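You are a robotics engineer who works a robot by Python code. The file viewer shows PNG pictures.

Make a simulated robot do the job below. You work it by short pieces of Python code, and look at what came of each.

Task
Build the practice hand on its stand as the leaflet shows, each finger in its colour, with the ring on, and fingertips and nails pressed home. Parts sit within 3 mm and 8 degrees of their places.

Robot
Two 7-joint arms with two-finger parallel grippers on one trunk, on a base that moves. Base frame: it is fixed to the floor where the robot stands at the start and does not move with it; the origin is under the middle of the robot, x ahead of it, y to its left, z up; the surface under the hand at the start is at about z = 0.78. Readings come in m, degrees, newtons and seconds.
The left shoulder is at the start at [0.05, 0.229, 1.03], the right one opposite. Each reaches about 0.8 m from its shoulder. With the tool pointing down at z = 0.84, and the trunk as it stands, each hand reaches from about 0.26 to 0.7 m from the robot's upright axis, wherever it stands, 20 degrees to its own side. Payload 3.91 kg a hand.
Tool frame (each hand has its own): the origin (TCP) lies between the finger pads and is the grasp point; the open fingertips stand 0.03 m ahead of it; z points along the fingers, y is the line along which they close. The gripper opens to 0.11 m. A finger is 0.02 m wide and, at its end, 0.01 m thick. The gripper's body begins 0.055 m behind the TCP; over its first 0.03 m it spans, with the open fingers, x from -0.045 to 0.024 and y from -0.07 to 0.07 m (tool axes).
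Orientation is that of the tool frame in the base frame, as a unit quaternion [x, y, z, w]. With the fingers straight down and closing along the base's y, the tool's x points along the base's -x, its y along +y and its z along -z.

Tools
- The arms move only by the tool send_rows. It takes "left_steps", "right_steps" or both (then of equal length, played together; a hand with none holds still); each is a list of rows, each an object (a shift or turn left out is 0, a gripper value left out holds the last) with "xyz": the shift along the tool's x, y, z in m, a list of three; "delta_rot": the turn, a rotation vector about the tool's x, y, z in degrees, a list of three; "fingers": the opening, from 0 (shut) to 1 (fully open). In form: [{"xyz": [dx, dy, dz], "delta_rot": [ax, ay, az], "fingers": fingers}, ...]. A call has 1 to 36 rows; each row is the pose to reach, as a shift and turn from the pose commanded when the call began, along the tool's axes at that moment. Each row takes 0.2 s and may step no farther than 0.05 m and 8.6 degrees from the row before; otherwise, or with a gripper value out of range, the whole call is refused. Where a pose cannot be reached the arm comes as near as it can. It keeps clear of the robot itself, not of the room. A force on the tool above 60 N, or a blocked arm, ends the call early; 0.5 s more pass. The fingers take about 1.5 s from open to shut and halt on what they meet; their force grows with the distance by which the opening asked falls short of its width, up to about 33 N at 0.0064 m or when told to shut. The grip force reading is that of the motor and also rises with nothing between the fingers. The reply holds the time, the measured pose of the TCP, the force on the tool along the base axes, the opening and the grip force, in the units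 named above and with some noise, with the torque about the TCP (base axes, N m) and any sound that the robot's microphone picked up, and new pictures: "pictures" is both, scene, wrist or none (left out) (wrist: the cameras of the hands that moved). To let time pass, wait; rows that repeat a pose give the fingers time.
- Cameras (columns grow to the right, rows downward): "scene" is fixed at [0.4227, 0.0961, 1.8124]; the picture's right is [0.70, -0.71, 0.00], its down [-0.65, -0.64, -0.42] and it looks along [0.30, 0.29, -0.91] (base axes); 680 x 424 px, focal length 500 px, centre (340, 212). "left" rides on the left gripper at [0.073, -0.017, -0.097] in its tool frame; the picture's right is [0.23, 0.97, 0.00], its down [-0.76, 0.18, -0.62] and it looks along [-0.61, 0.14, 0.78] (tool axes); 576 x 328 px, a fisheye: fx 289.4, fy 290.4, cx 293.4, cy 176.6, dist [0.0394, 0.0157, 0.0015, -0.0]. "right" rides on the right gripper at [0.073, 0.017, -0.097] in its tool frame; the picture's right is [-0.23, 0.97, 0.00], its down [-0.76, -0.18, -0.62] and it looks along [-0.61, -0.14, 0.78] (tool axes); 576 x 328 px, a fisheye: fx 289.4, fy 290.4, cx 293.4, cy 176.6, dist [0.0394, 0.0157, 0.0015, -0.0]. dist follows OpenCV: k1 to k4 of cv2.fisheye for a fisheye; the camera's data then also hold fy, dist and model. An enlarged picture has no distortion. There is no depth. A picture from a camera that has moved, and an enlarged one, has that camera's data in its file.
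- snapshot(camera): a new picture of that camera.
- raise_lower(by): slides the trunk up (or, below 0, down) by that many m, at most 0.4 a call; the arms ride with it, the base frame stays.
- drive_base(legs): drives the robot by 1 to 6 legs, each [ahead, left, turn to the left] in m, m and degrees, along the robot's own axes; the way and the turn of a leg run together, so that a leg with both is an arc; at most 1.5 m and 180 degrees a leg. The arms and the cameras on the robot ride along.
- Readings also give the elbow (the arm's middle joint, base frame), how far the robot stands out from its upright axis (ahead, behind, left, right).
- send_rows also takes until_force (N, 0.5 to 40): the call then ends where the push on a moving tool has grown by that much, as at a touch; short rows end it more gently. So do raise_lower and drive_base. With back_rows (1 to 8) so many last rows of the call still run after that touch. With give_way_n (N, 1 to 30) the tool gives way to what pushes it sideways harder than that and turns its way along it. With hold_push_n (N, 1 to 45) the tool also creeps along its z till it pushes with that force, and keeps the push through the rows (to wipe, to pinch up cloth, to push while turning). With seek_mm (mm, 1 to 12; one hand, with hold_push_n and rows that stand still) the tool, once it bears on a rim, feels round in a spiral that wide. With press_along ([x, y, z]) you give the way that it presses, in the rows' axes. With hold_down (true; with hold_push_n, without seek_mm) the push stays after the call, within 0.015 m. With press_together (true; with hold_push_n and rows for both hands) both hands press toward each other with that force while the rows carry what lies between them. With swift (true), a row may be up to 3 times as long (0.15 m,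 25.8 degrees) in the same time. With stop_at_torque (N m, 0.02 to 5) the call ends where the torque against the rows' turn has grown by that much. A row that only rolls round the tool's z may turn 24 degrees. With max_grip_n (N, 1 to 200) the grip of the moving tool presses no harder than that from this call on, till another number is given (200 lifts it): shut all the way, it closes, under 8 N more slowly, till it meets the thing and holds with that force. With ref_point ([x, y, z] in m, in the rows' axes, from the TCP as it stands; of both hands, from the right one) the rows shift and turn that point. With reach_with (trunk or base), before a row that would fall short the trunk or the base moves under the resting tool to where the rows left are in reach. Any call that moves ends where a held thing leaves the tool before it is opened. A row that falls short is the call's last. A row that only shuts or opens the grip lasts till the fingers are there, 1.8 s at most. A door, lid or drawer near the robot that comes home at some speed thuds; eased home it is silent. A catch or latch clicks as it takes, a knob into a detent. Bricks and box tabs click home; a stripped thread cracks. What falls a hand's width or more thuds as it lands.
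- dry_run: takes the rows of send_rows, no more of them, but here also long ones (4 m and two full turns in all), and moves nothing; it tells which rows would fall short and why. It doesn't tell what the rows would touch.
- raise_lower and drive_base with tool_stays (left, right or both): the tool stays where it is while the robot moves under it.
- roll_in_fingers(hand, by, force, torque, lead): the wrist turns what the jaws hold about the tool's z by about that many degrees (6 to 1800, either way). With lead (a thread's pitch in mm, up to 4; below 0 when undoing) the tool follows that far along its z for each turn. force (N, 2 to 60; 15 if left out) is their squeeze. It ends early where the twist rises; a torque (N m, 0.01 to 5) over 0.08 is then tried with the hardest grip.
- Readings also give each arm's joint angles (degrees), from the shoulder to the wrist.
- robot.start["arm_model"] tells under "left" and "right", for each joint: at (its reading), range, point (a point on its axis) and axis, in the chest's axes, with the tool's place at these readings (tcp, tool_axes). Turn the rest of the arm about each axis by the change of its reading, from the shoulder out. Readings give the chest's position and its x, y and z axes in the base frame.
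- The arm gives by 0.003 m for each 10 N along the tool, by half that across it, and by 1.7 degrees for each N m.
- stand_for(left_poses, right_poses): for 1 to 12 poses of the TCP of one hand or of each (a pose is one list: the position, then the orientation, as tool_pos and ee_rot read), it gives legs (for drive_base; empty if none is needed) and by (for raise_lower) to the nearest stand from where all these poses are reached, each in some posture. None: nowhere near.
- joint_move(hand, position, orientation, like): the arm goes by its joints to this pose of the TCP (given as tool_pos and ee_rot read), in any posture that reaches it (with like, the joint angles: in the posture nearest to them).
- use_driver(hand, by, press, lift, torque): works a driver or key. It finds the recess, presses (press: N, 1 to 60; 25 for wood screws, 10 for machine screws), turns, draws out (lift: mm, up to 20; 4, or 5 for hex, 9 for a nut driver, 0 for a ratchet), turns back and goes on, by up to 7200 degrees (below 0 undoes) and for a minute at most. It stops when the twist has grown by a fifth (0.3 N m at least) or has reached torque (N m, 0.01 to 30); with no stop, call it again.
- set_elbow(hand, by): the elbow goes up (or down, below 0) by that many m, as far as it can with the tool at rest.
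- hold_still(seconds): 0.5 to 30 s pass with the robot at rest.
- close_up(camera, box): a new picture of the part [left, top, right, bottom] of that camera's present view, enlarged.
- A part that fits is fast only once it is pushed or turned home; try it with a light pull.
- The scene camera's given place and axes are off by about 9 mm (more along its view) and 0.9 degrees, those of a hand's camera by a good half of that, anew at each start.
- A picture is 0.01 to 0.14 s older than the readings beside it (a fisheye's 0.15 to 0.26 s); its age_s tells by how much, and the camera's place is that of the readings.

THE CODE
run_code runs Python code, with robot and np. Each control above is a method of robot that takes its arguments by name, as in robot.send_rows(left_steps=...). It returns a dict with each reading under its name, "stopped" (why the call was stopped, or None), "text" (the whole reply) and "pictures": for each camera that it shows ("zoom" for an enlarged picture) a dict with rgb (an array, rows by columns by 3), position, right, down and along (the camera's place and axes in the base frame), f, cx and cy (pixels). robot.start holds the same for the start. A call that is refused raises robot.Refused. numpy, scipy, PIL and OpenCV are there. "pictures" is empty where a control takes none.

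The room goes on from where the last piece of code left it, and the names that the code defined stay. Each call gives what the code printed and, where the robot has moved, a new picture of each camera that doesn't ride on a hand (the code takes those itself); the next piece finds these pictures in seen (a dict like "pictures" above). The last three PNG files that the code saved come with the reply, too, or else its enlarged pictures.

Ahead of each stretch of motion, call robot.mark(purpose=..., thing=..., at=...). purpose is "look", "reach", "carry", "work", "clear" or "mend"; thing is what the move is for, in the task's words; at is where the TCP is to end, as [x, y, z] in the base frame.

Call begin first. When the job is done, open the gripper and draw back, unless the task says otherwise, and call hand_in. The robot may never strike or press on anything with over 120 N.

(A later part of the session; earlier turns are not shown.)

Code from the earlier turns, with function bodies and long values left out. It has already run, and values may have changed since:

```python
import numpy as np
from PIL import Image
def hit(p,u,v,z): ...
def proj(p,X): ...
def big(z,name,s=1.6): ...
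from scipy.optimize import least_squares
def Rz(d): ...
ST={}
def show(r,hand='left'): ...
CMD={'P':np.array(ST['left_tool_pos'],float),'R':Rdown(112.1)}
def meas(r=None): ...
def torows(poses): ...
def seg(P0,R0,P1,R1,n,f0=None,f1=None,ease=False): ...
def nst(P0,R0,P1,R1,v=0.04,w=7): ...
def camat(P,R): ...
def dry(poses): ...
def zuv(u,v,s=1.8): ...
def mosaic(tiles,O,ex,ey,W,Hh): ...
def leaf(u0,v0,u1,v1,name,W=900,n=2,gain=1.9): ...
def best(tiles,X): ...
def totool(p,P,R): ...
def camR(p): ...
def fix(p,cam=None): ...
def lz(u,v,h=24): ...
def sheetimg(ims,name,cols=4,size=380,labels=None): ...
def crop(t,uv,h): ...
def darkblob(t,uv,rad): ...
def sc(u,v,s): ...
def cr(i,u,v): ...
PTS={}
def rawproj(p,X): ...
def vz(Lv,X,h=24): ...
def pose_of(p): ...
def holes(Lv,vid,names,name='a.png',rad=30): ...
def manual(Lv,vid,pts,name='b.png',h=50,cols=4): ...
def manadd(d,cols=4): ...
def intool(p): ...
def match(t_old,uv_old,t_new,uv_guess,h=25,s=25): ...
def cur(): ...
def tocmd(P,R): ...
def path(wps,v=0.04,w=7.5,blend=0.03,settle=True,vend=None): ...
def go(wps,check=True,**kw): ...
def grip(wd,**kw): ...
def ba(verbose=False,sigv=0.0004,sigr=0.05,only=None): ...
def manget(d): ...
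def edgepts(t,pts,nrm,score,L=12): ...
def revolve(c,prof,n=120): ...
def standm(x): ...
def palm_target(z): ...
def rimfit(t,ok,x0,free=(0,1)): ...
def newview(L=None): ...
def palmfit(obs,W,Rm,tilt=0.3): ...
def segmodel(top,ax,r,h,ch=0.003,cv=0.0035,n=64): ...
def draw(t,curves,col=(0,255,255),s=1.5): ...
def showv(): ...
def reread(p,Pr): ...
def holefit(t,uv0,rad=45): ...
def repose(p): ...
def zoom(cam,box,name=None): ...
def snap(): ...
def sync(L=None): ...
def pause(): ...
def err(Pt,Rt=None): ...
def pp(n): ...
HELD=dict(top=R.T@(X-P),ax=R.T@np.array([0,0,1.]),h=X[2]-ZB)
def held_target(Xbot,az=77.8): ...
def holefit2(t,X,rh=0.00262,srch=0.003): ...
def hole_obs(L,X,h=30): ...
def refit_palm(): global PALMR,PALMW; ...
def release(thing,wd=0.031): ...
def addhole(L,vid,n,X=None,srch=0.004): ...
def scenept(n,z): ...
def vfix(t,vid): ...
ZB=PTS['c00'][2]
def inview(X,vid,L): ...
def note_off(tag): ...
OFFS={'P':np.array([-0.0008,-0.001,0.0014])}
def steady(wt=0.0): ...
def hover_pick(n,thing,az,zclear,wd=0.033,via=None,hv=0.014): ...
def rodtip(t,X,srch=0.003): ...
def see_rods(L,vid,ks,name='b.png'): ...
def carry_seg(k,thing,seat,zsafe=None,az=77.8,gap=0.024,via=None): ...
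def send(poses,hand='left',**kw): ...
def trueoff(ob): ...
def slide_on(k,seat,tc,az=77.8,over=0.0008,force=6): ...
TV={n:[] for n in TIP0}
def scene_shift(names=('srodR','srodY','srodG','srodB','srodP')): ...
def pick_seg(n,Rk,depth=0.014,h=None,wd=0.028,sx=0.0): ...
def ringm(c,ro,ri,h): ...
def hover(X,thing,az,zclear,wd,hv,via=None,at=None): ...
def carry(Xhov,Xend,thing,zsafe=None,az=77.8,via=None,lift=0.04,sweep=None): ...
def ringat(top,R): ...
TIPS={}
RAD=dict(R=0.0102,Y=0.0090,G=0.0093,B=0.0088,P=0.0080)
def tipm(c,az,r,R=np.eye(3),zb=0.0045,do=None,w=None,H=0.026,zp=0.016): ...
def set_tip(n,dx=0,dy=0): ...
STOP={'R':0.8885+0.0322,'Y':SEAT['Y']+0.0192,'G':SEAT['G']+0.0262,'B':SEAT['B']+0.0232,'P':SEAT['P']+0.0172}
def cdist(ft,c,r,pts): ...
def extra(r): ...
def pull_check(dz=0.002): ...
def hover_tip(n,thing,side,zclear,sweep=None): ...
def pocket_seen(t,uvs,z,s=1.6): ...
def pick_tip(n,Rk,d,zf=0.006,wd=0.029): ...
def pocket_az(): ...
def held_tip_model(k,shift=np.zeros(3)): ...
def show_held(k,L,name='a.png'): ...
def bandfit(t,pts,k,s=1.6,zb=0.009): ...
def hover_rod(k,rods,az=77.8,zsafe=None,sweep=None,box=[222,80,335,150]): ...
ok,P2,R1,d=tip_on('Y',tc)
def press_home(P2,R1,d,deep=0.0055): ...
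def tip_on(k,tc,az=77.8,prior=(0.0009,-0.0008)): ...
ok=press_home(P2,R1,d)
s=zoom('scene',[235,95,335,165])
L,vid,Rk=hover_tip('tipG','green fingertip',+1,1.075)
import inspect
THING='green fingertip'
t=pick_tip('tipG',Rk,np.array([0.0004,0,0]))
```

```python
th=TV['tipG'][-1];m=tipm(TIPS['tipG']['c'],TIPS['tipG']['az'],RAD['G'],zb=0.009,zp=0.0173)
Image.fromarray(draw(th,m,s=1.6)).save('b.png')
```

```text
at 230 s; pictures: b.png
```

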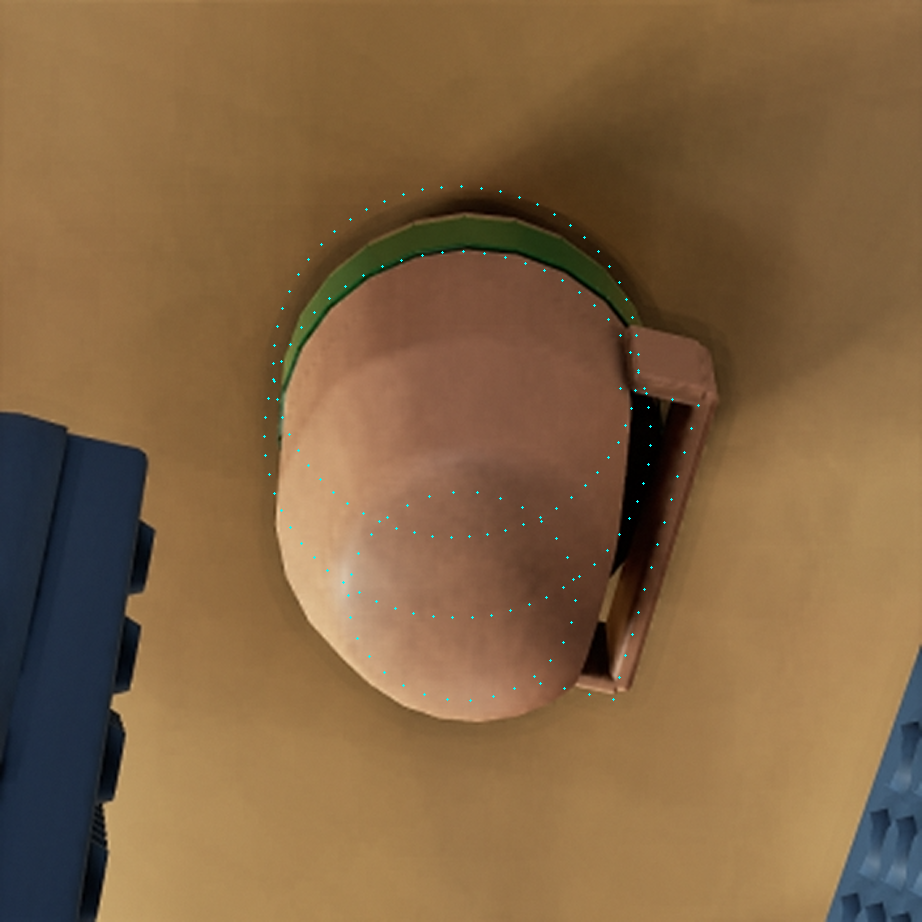

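```python
bandfit(t,[(287,324),(312,300),(350,272),(400,254),(457,248),(515,254),(572,277),(615,308),(640,335)],'G')
L=snap();t=show_held('G',L)
P,R=meas();b=P+R@(HELD['top']-HELD['ax']*HELD['h']);print(b,TIPS['tipG']['c'],pocket_az())
```

```text
shift [-1.464   0.1647 -0.0063] r 0.009242509575291803 res 1.57490424708196
{'top': array([-0.0009, -0.0001,  0.0096]), 'ax': array([ 0.0041,  0.    , -1.    ]), 'h': 0.026}
[0.7373 0.27   0.7888] [0.7385 0.2698 0.7888] -11.283872638223434
at 230 s; pictures: a.png
```

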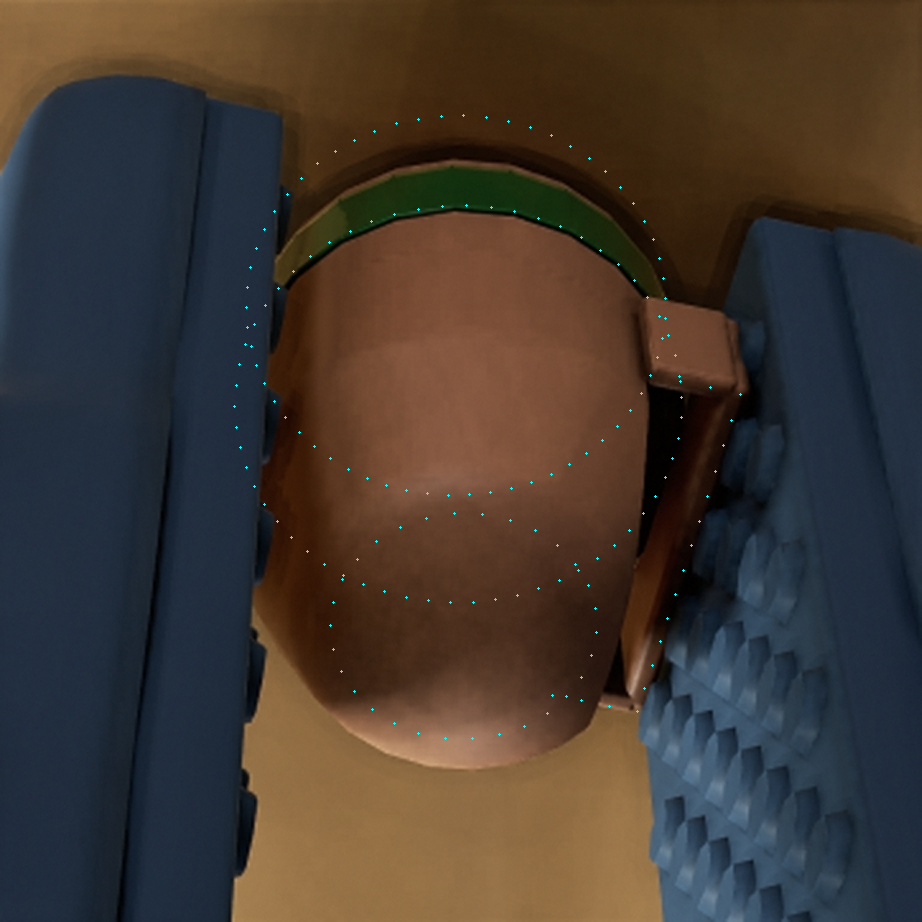

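```python
print(ST['left_joint angles'])
L,vid,tc,t,s,b,b2=hover_rod('G','G',az=257.8,sweep=168)
```

```text
[79.1, 114.5, -102.4, 105.7, 88.3, -67.6, -42.4]
stop None t 236.9 pos [0.7755 0.6015 1.0767] F [0.4, -0.9, -0.6] M [-0.01, -0.04, 0.01] w 0.0177 g 33.1
err mm [-0.62  0.39  0.28] in tool [-0.25  0.69 -0.29] [ 0.11 -0.05 -0.46]
[68.0, 136.5, -69.5, 58.3, 101.4, -102.2, 71.3] [0.4903, 0.5519, 1.1984]
srodG q 0.45 [-0.84  1.67  0.  ]
numpy/_core/fromnumeric.py:3860: RuntimeWarning: Mean of empty slice.
  return _methods._mean(a, axis=axis, dtype=dtype,
numpy/_core/_methods.py:144: RuntimeWarning: invalid value encountered in scalar divide
  ret = ret.dtype.type(ret / rcount)
true-CMD [nan nan nan] read-CMD [-0.82 -0.11  0.28]
Traceback (most recent call last):
  File "code99", line 2, in <module>
    L,vid,tc,t,s,b,b2=hover_rod('G','G',az=257.8,sweep=168)
                      ~~~~~~~~~^^^^^^^^^^^^^^^^^^^^^^^^^^^^
  File "code90", line 12, in hover_rod
    Image.fromarray(np.hstack([draw(t,m,s=1.6),cv2.resize(crop({'rgb':draw(s,m2[1:]+[PTS['srod'+k][None]],s=6)},(proj(fix(s),b2)+.5)*6,400),(922,922))])).save('a.png')
                                                                      ~~~~^^^^^^^^^^^^^^^^^^^^^^^^^^^^^^^^^^^^
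  File "code45", line 11, in draw
    for p in proj(ft,c_): cv2.circle(im,tuple(int(round((k+.5)*s-.5)) for k in p),1,col,-1)
                                        ~~~~~^^^^^^^^^^^^^^^^^^^^^^^^^^^^^^^^^^^^
  File "code45", line 11, in <genexpr>
    for p in proj(ft,c_): cv2.circle(im,tuple(int(round((k+.5)*s-.5)) for k in p),1,col,-1)
                                                  ~~~~~^^^^^^^^^^^^^
ValueError: cannot convert float NaN to integer
at 237 s; pictures: scene, b.png
```

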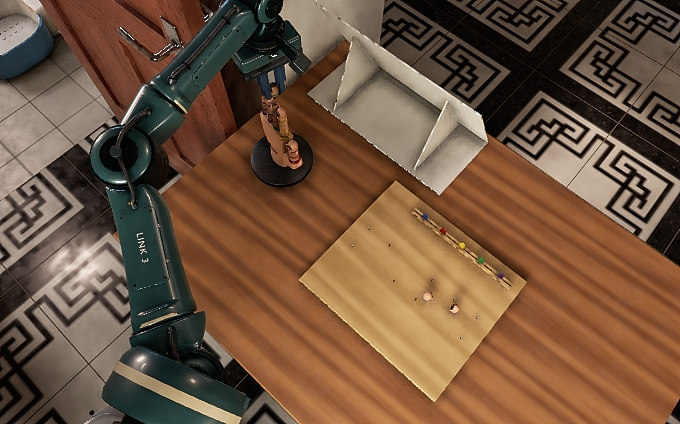

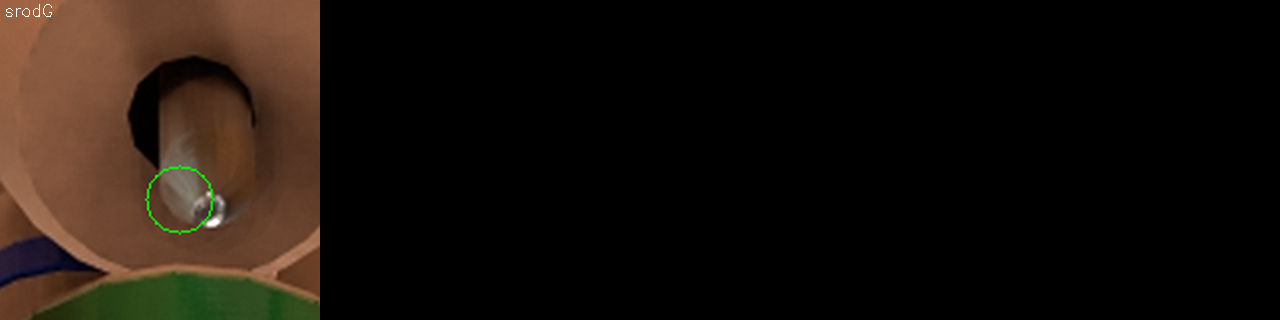

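```python
L=snap();X=PTS['srodG'];P,R=meas();m,b=held_tip_model('G')
t=vz(L,X+[0,0,0.012],42);rod=[revolve(X,[(0.002,-0.009),(0.0015,-0.004),(0.0003,0)],24)]
Image.fromarray(draw(t,m+rod,s=1.6)).save('a.png')
s=zoom('scene',[222,70,335,140]);Image.fromarray(crop({'rgb':draw(s,m[1:]+[X[None]],s=6)},(proj(fix(s),b)+.5)*6,400)).save('b.png')
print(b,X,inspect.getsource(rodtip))
```

```text
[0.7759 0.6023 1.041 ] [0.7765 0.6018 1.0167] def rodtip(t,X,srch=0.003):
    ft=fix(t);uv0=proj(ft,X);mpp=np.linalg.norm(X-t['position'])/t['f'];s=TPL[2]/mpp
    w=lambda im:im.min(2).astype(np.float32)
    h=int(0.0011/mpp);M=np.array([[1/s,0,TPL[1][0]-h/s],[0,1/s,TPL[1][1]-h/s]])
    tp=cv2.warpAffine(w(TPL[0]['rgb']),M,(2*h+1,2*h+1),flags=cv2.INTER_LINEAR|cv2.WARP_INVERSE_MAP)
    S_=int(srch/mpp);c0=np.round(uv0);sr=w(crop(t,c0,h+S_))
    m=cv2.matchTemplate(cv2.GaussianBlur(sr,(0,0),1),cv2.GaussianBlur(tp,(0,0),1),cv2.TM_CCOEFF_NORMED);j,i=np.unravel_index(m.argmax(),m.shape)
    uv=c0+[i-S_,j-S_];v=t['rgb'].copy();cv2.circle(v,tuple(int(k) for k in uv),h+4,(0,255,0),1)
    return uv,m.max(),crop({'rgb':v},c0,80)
at 237 s; pictures: a.png, b.png
```

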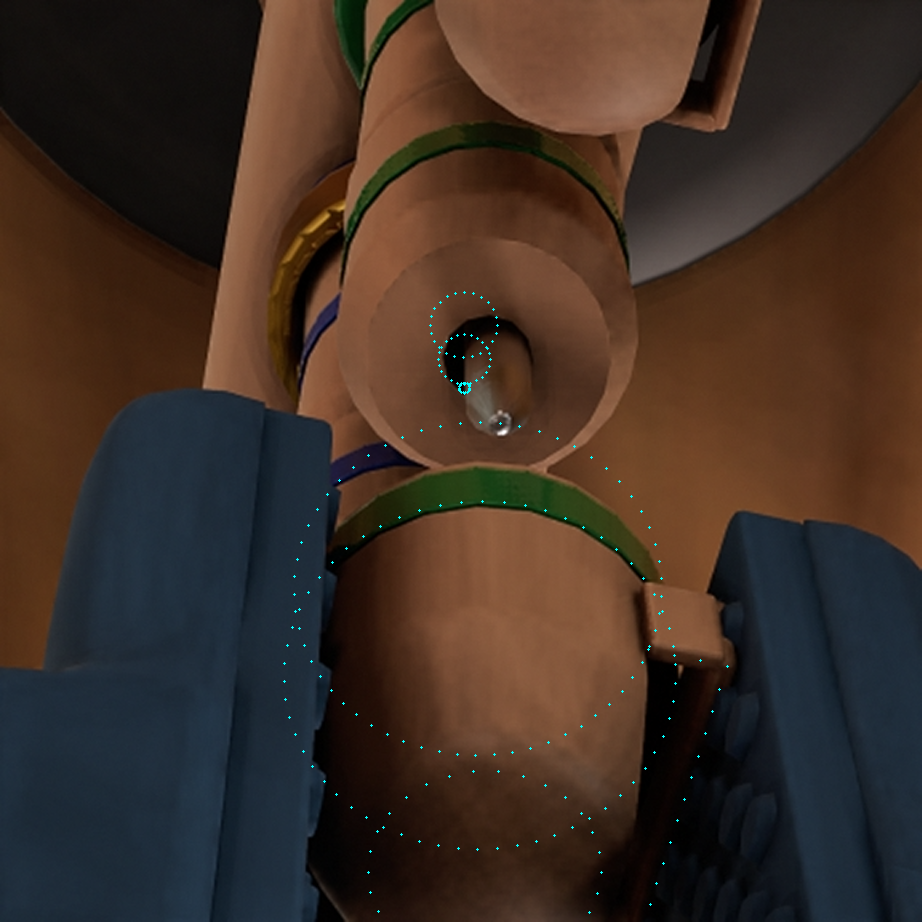

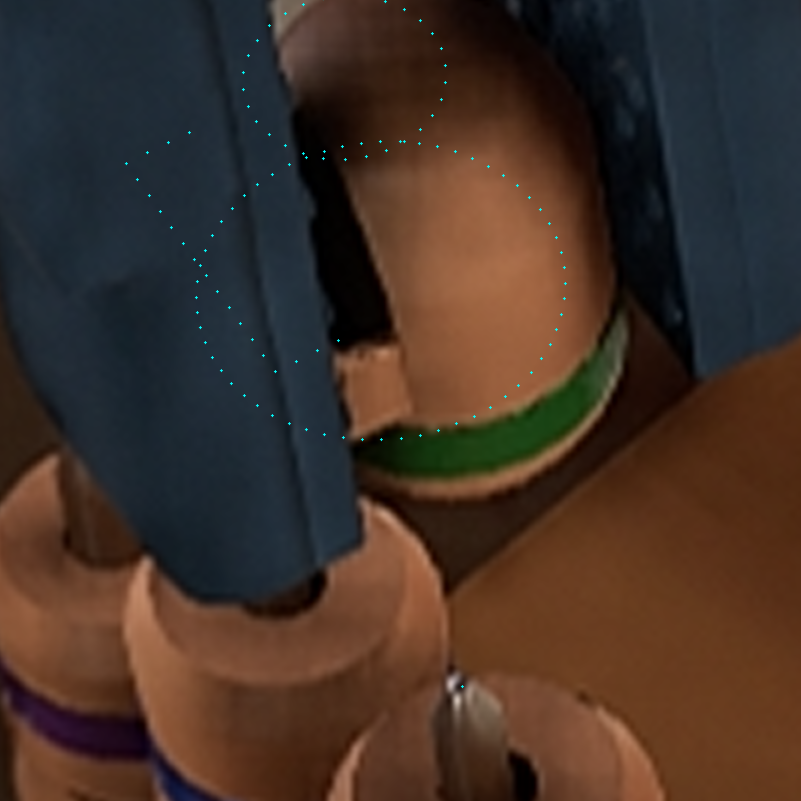

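```python
dW=hit(fix(t),*sc(500,423,1.6),X[2])-X
tc=P-dW-CMD['P'];print('wrist: true-read',-dW*1000,'true-CMD',tc*1000)
# scene: band upper edge
c0=(proj(fix(s),b)+.5)*6
pts=[(415,425),(460,423),(500,415),(540,398),(575,372),(600,340),(617,305)]
hp=[sc(c0[0]+u-400,c0[1]+v-400,6) for u,v in pts]
so=least_squares(lambda x:cdist(fix(s),b+[x[0],x[1],0.009],0.00925,hp),[0,0],x_scale=1e-3);print('scene: true-read',so.x*1000,np.abs(so.fun).max())
c1=sc(c0[0]+456-400,c0[1]+684-400,6);print('scene rod',(hit(fix(s),*c1,X[2])-X)*1000)
# stereo: solve for xyz shift with both
def f(x):
    ft=dict(fix(t));ft['position']=ft['position']+x
    r1=(hit(ft,*sc(500,423,1.6),X[2])-X)[:2]*1000
    return np.r_[r1*2,cdist(fix(s),b+x+[0,0,0.009],0.00925,hp)]
so=least_squares(f,[0,0,0],x_scale=1e-3);print('stereo',so.x*1000,so.fun.round(2))
```

```text
wrist: true-read [ 2.0803 -2.1256 -0.    ] true-CMD [ 1.2562 -2.233   0.2833]
scene: true-read [ 2.5955 -1.6472] 0.051632411388318616
scene rod [-0.1269  0.31    0.    ]
stereo [ 2.0696 -2.6861  1.4765] [-0.08  0.21  0.07 -0.03 -0.02 -0.04 -0.1  -0.19 -0.13]
at 237 s; pictures: none, as the robot has not moved
```

```python
def tip_on2(k,tc,az=77.8,prior=(0.0009,-0.0008),exp=(0,0)):
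    tip=PTS['srod'+k];steady()
    P1,R1=held_target(tip+[0,0,0.003],az);P2,_=held_target(np.r_[tip[:2],STOP[k]],az)
    d=np.r_[(0.5*tc[:2]+0.5*np.array(prior)-OFFS['P'][:2]),0]
    go([(P1-d+[0,0,0.010],R1,None,0.01),(P1-d,R1,None,0.005)],blend=0.003,settle=False);e=err(P1,R1);note_off('tip')
    if np.hypot(e[0]-exp[0],e[1]-exp[1])>2.4: print('CHECK');return False,P2,R1,d
    robot.mark(purpose='work',thing=THING,at=P2.tolist())
    r=go([(P2-d*0.85+[0,0,0.003],R1,None,0.0025)],until_force=6,settle=False);e=err(P2,R1);print(extra(r))
    if e[2]>6.3: print('NOT THREADED');return False,P2,R1,d
    return press_home(P2,R1,d*1.5),P2,R1,d
tc=np.array([0.00145,-0.0021,0])
ok,P2,R1,d=tip_on2('G',tc,az=257.8,prior=tc[:2],exp=(-2.0,1.8));print(ok)
L=snap();t=show_held('G',L);s=zoom('scene',[222,75,335,145],'b.png')
```

```text
stop None t 238.7 pos [0.7757 0.6019 1.0559] F [0.5, 0.0, -0.1] M [-0.01, 0.0, -0.01] w 0.0177 g 33.2
err mm [-0.42  0.79  0.58] in tool [-0.68  0.58 -0.59] [-0.13  0.06  0.11]
tip off [ 1.03 -1.31  0.58]
stop None t 240.2 pos [0.7754 0.6041 1.0484] F [0.1, 3.5, 2.4] M [0.15, -0.03, -0.02] w 0.0177 g 32.8
err mm [-0.72  2.99  5.06] in tool [-2.78  1.32 -5.07] [ 0.27 -0.07  0.11]
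{}
stop None t 241.6 pos [0.775  0.6031 1.0421] F [1.2, 4.1, 8.2] M [0.12, -0.08, -0.02] w 0.0177 g 33.4
err mm [-1.12  1.99 -1.24] in tool [-1.71  1.53  1.23] [ 0.32 -0.32  0.02]
{'heard': 'snap'}
pull: rose 0.0 F [-0.5, 3.9, -3.9] {}
True
at 243 s; pictures: scene, a.png, b.png
```

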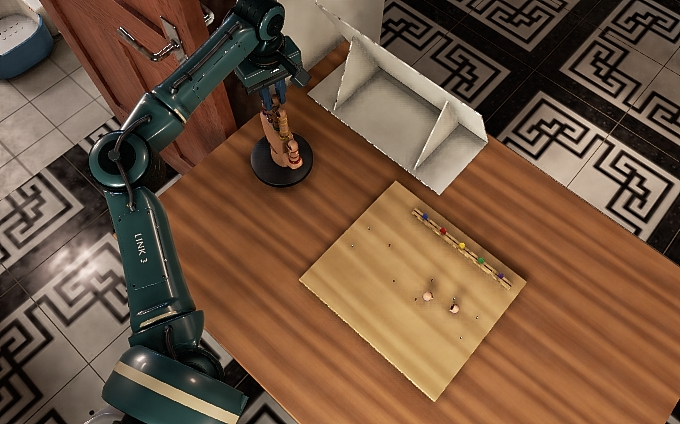

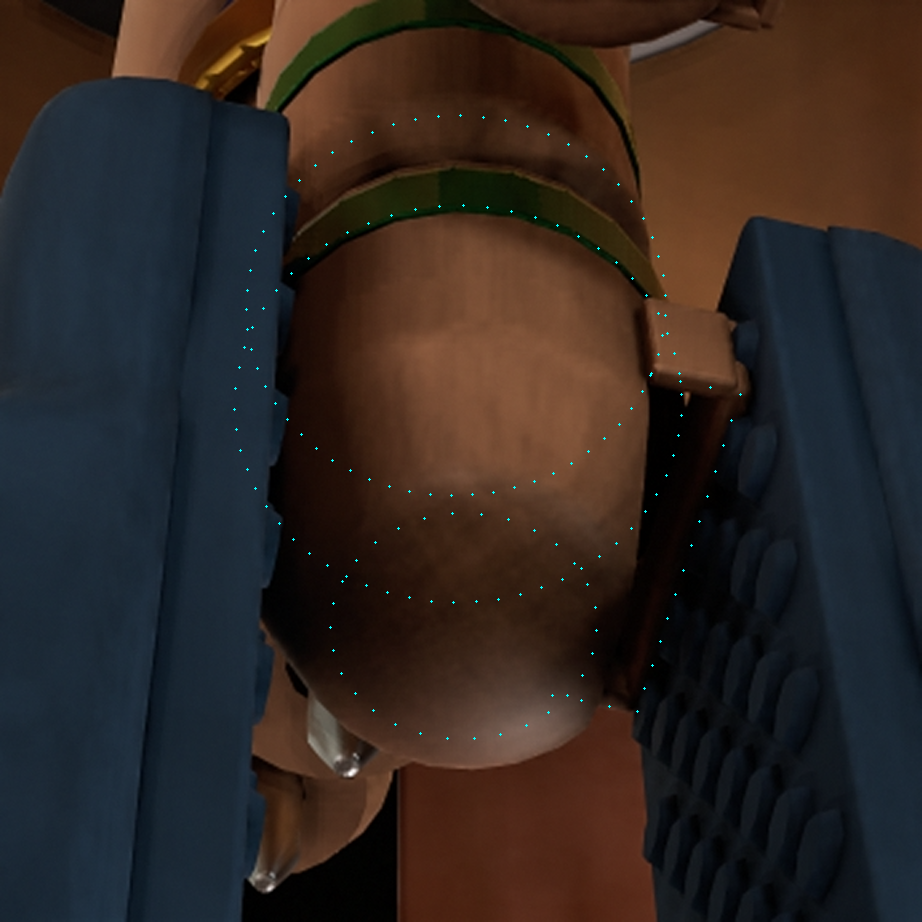

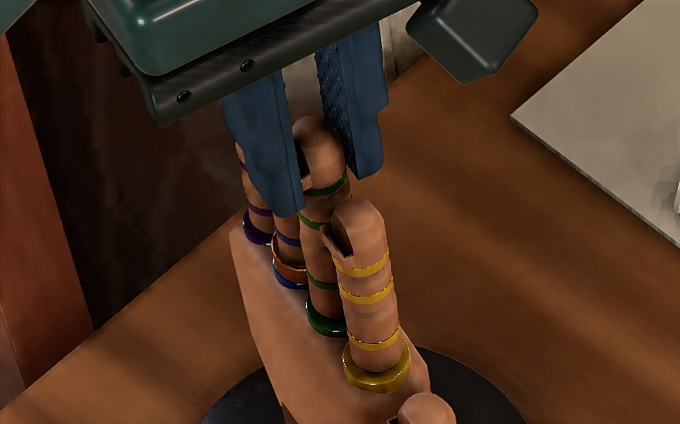

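```python
release(THING);SIDE=-1;THING='blue fingertip'
L,vid,Rk=hover_tip('tipB',THING,-1,1.088)
```

```text
stop None t 243.9 pos [0.7752 0.6032 1.042 ] F [0.2, 0.6, -0.2] M [-0.01, -0.01, 0.03] w 0.031 g 0.1
stop None t 248.0 pos [0.7645 0.1566 0.8557] F [0.4, 0.4, -0.2] M [0.01, 0.01, 0.02] w 0.031 g 0.0
pickhover off [-0.64 -0.45  0.73]
[62.1, 97.0, -77.6, 95.9, 91.9, -74.1, 127.7] [0.632, 0.4184, 1.1281]
at 248 s; pictures: scene, b.png, a.png
```

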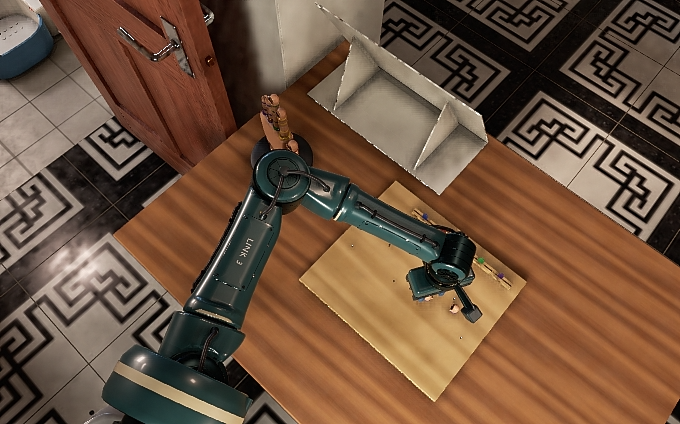

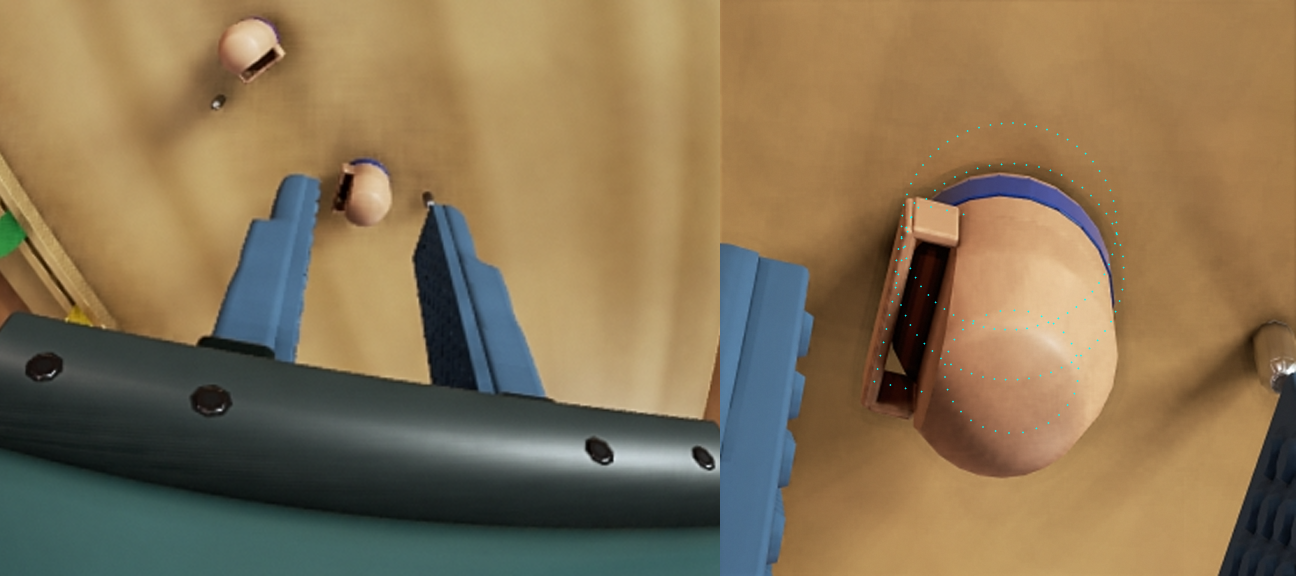

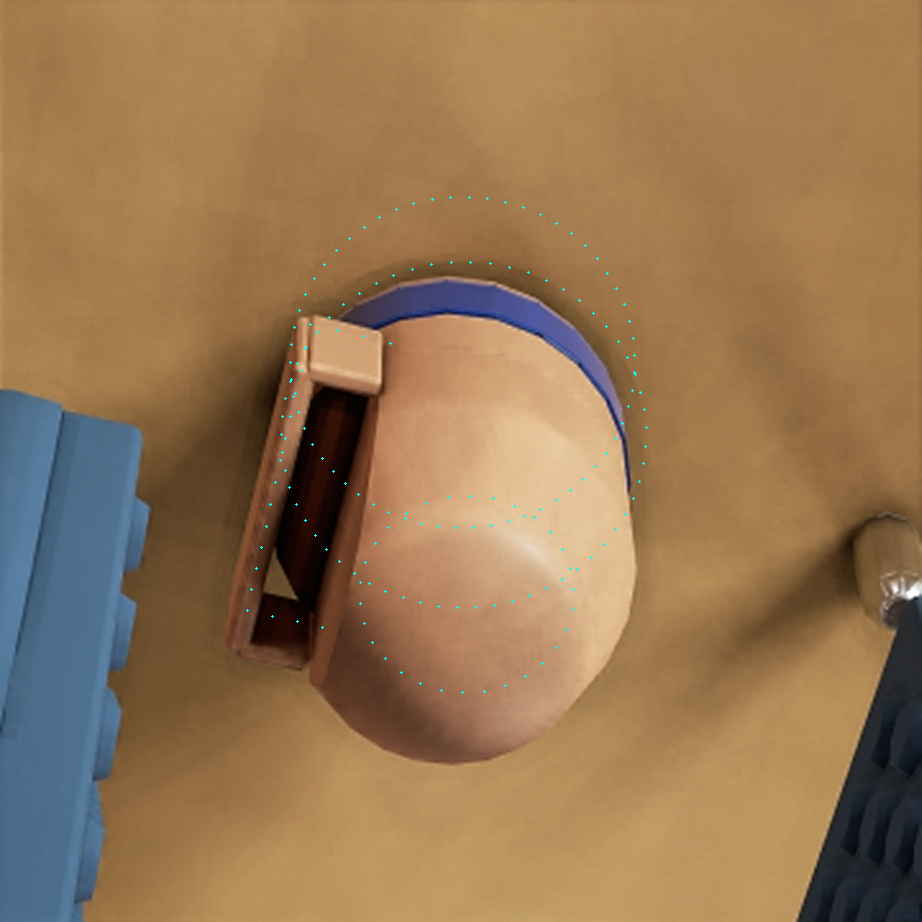

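```python
th=TV['tipB'][-1];P,R=meas()
pts=[(380,329),(410,319),(450,313),(495,318),(540,335),(580,366),(610,405),(625,445)]
hp=[sc(u,v,1.6) for u,v in pts];c=TIPS['tipB']['c']
so=least_squares(lambda x:np.r_[cdist(fix(th),c+[x[0],x[1],0.009],x[2],hp)/0.05,(x[2]-RAD['B']-0.0001)/0.0001],[0,0,RAD['B']],x_scale=1e-3)
dB=np.r_[so.x[:2],0];print('shift',dB*1000,'tool',R.T@dB*1000,so.x[2])
print(pocket_seen(th,[(294,372),(229,648)],ZB+0.0173))
print({k:v.round(4) for k,v in PTS.items() if np.linalg.norm(v[:2]-c[:2])<0.05})
base=hit(fix(th),*sc(885,545,1.6),ZB);print('pin base',base,'in tool rel tip',R.T@(base-c-dB)*1000)
for h in (0.006,0.008,0.010,0.012):print(h,hit(fix(th),*sc(903,598,1.6),ZB+h))
t2=vz(L,base+[0,0,0.005],24);big(t2,'a.png')
```

```text
shift [1.2229 2.1539 0.    ] tool [-2.4767 -0.0178 -0.016 ] 0.008796150334332323
(array([0.7742, 0.1539, 0.8061]), np.float64(59.74926838013238), np.float64(0.014375033932012888))
{'yellowL': array([0.8139, 0.1496, 0.8248])}
pin base [0.7461 0.1722 0.7888] in tool rel tip [-2.0229 24.0754 -0.089 ]
0.006 [0.7459 0.1724 0.7948]
0.008 [0.7459 0.1714 0.7968]
0.01 [0.7459 0.1703 0.7988]
0.012 [0.7459 0.1693 0.8008]
at 248 s; pictures: a.png
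```

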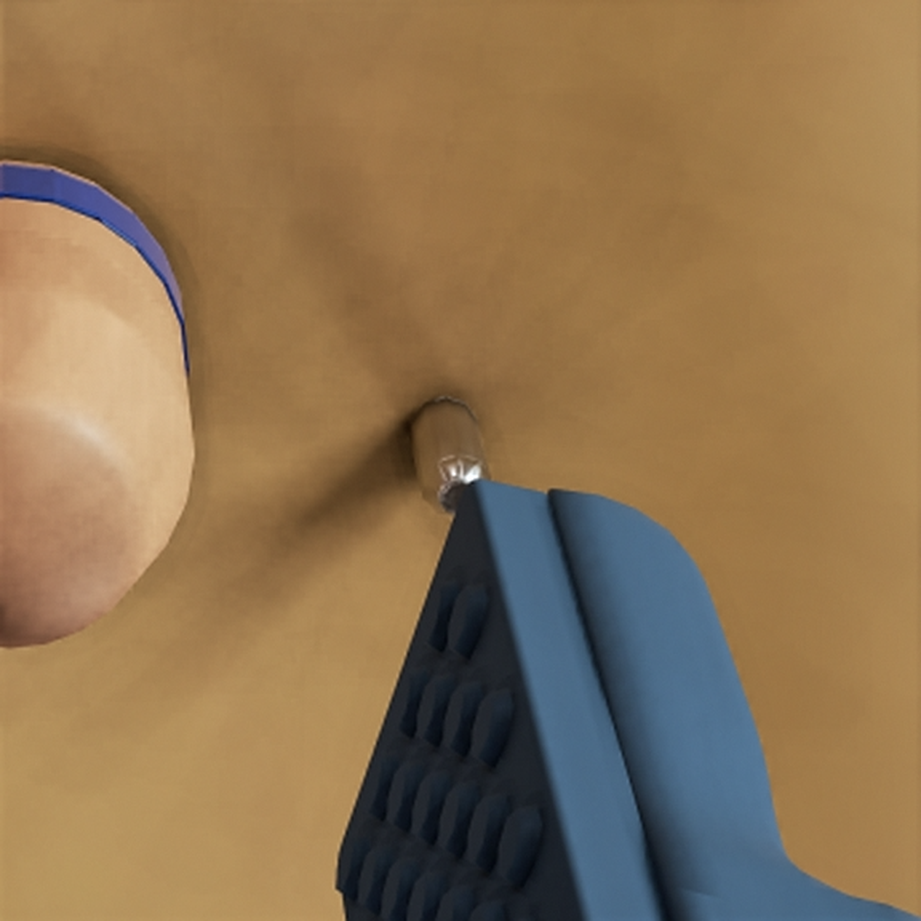

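```python
TIPS['tipB']['c']=TIPS['tipB']['c']+dB*0.9
t=pick_tip('tipB',Rk,np.zeros(3),zf=0.009,wd=0.0255)
```

```text
stop None t 250.0 pos [0.7655 0.158  0.8282] F [-0.5, 0.7, 3.5] M [0.04, 0.06, 0.0] w 0.0263 g 0.5
err mm [-0.54 -0.49  1.43] in tool [ 0.69  0.23 -1.43] [ 0.04  0.16 -0.24]
pick off [-1.   -0.96  1.87]
stop None t 250.8 pos [0.7661 0.1556 0.8277] F [-0.9, 0.6, 2.4] M [0.02, -0.01, 0.0] w 0.0169 g 33.4
{'top': array([0.0005, 0.0003, 0.0129]), 'ax': array([-0.001,  0.   , -1.   ]), 'h': 0.026}
at 251 s; pictures: scene, a.png
```

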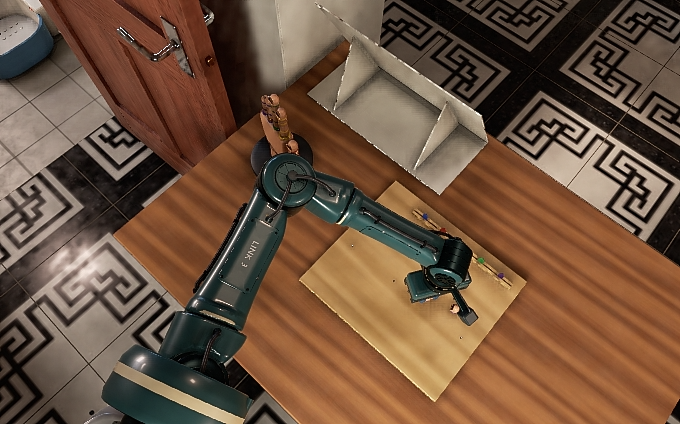

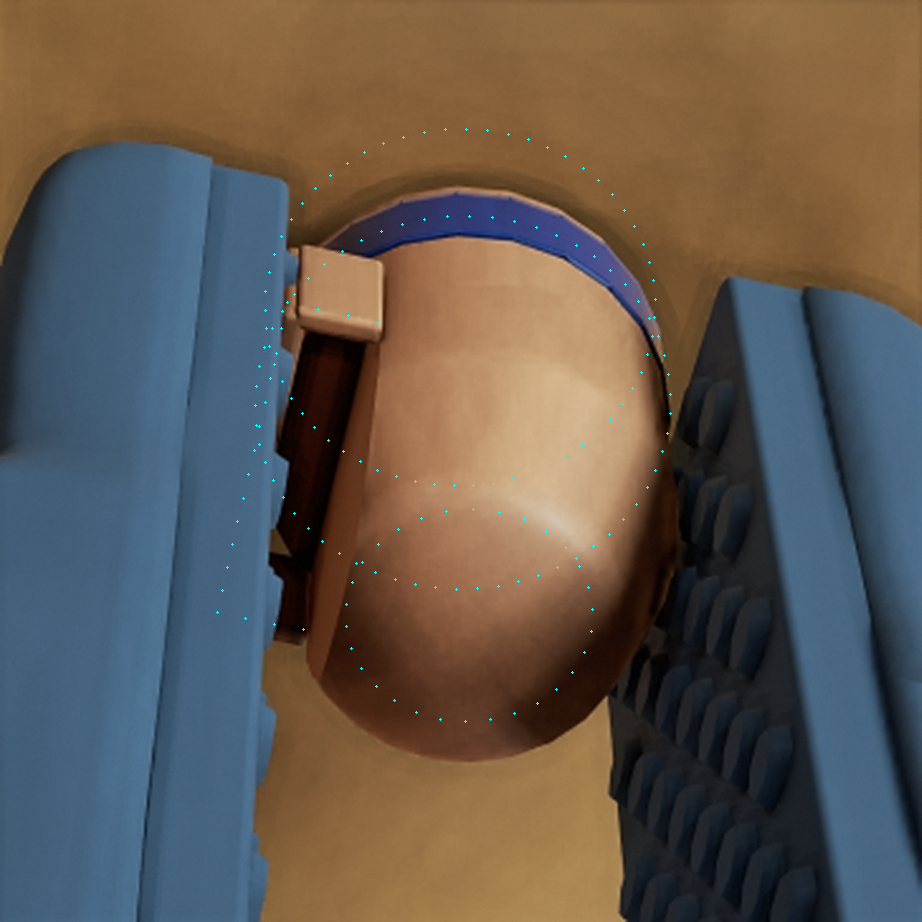

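```python
bandfit(t,[(375,255),(415,241),(460,236),(515,241),(565,258),(610,289),(640,325),(660,370)],'B')
L=snap();t=show_held('B',L)
```

```text
shift [-0.7337  0.2002  0.0011] r 0.008818588635613031 res 0.8141136438696911
{'top': array([-0.0003,  0.0005,  0.0129]), 'ax': array([-0.001,  0.   , -1.   ]), 'h': 0.026}
at 251 s; pictures: a.png
```

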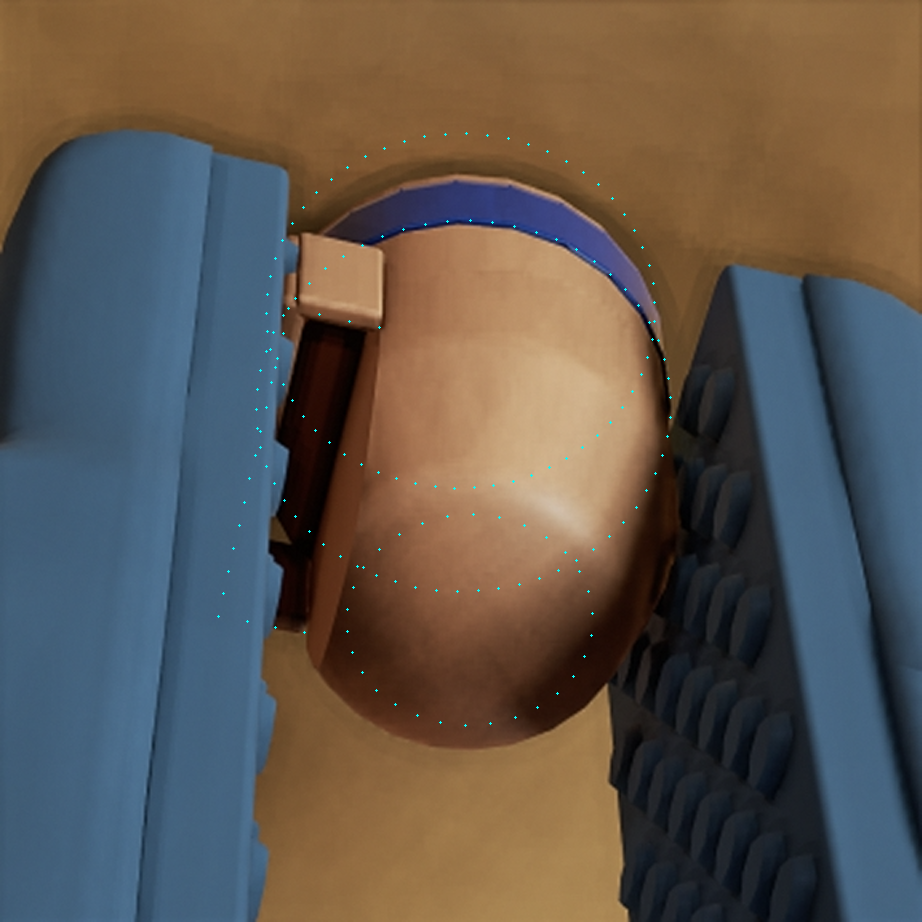

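```python
L,vid,tc,t,s,b,b2=hover_rod('B','BP',az=77.8,zsafe=1.093,sweep=160,box=[215,65,328,135])
```

```text
stop None t 257.4 pos [0.7809 0.6268 1.0708] F [0.1, 0.0, 0.7] M [0.0, 0.03, -0.01] w 0.0169 g 33.4
err mm [-0.09  1.05  0.69] in tool [ 1.01 -0.3  -0.69] [-0.01 -0.26  0.27]
[72.7, 133.3, -67.2, 51.2, 93.2, -104.8, -113.3] [0.5019, 0.5499, 1.18]
srodB q 0.8 [-0.67  0.06  0.  ]
srodP q 0.77 [-0.6   0.39  0.  ]
true-CMD [0.34 0.33 0.69] read-CMD [-0.29  0.55  0.69]
at 258 s; pictures: scene, b.png, a.png
```

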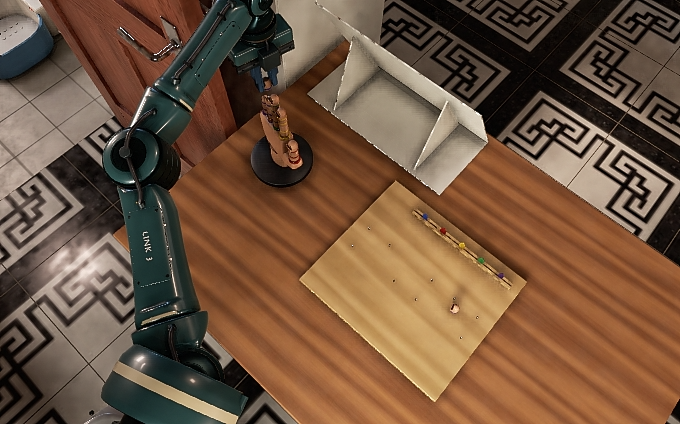

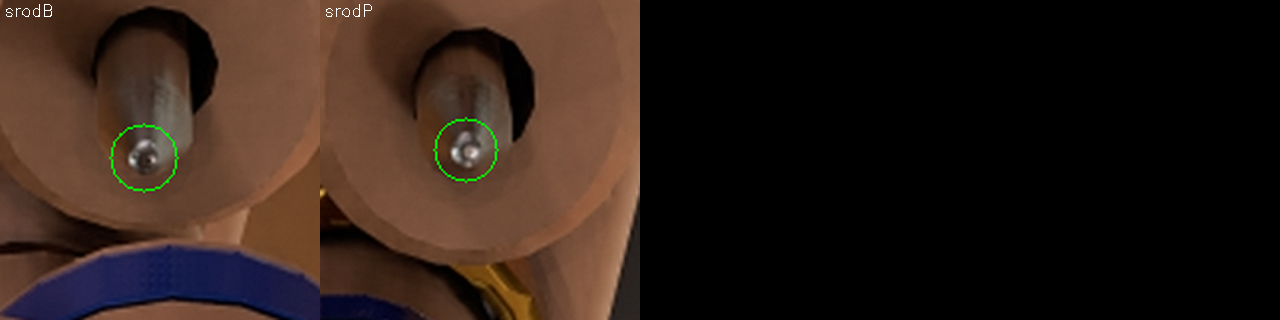

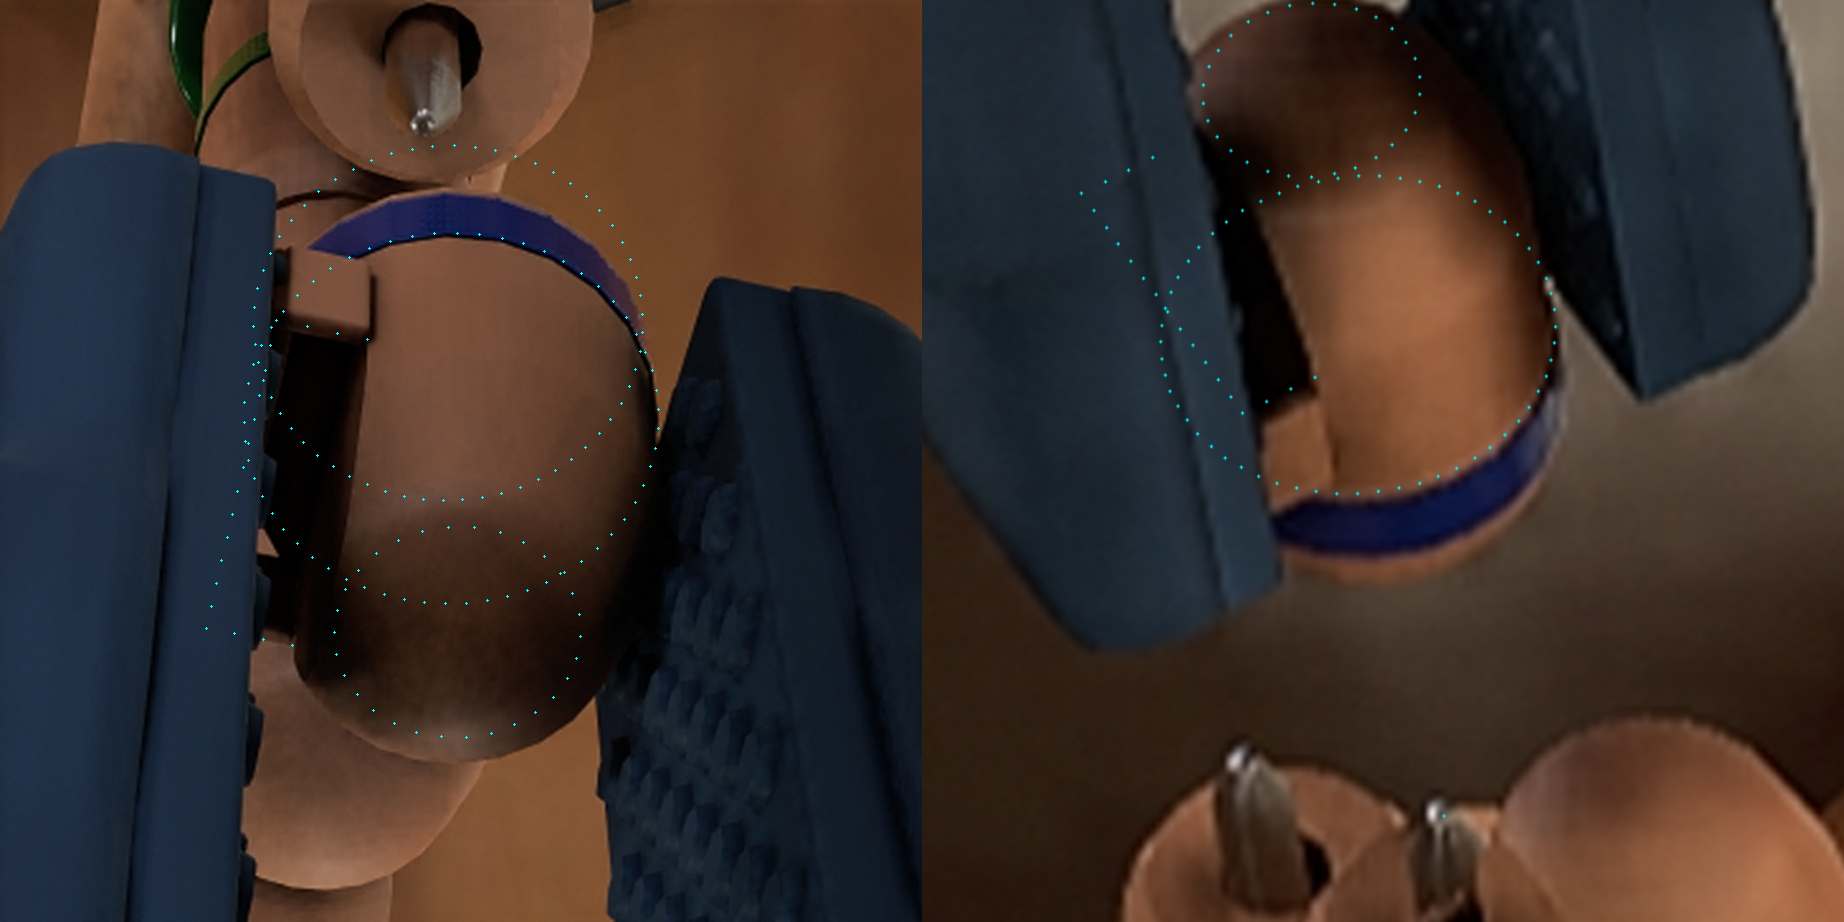

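```python
ok,P2,R1,d=tip_on('B',tc,az=77.8,prior=(0.0007,-0.0002));print(ok)
L=snap();t=show_held('B',L);s=zoom('scene',[215,75,328,145],'b.png')
```

```text
stop None t 259.3 pos [0.7808 0.6252 1.0494] F [-0.8, -0.2, 0.6] M [0.01, 0.0, -0.01] w 0.0169 g 32.9
err mm [-0.19 -0.45 -0.11] in tool [-0.48 -0.09  0.11] [ 0.01 -0.1  -0.23]
tip off [ 0.33 -0.38 -0.11]
stop None t 260.4 pos [0.7814 0.6262 1.0435] F [-1.2, 2.0, 3.2] M [0.06, 0.03, 0.01] w 0.0169 g 33.3
err mm [0.41 0.55 5.87] in tool [ 0.61  0.25 -5.87] [-0.01  0.47 -0.14]
{}
stop None t 261.8 pos [0.7803 0.6256 1.0364] F [0.1, 2.5, 10.6] M [0.14, 0.05, 0.0] w 0.0169 g 32.9
err mm [-0.69 -0.05 -1.23] in tool [-0.19 -0.67  1.23] [ 0.02  0.06 -0.14]
{'heard': 'snap'}
pull: rose 0.0 F [-3.0, 1.4, -3.6] {}
True
at 263 s; pictures: scene, a.png, b.png
```

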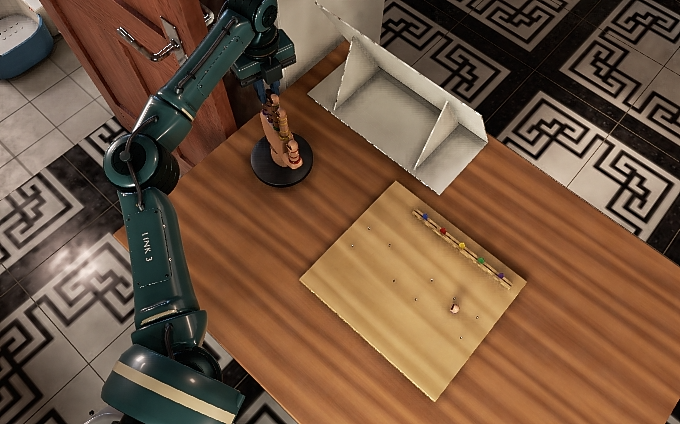

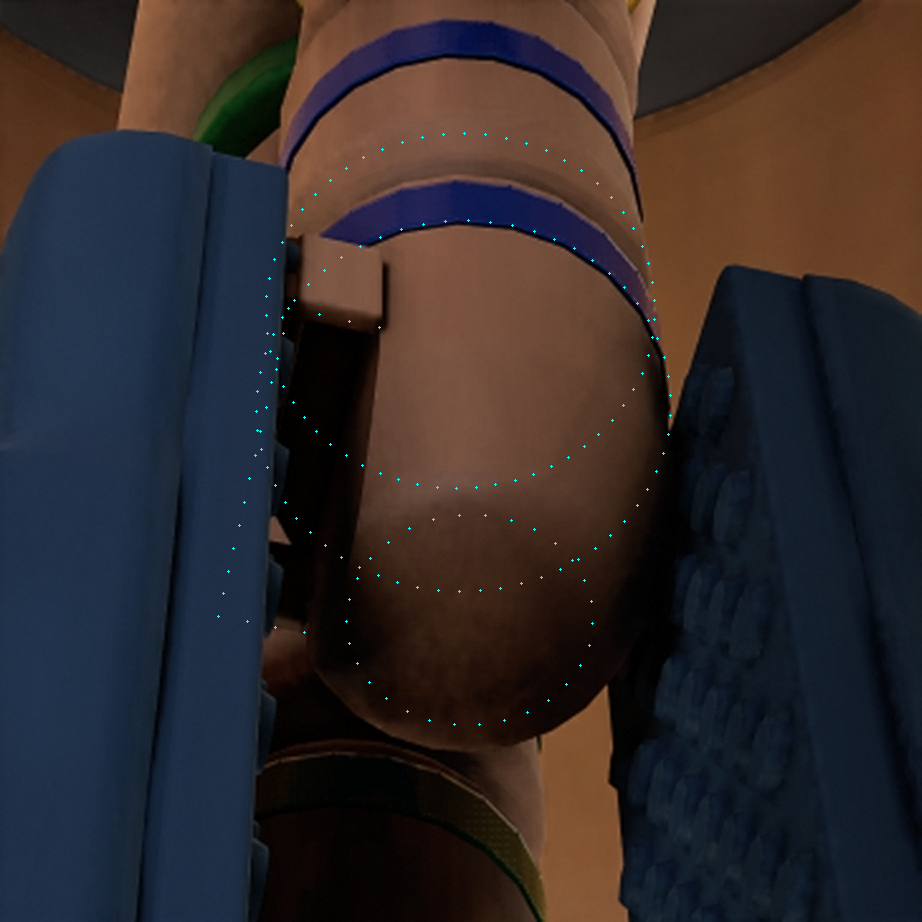

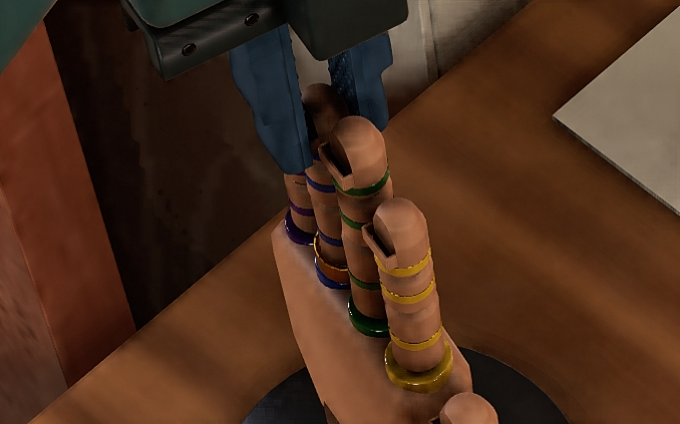

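```python
s=zoom('scene',[410,275,490,325]);c=TIPS['tipP']['c']
m=tipm(c,TIPS['tipP']['az'],RAD['P'],zb=0.009,zp=0.0173)
Image.fromarray(draw(s,m,s=2)).save('a.png');print(s['rgb'].shape)
```

```text
(424, 680, 3)
at 263 s; pictures: a.png
```

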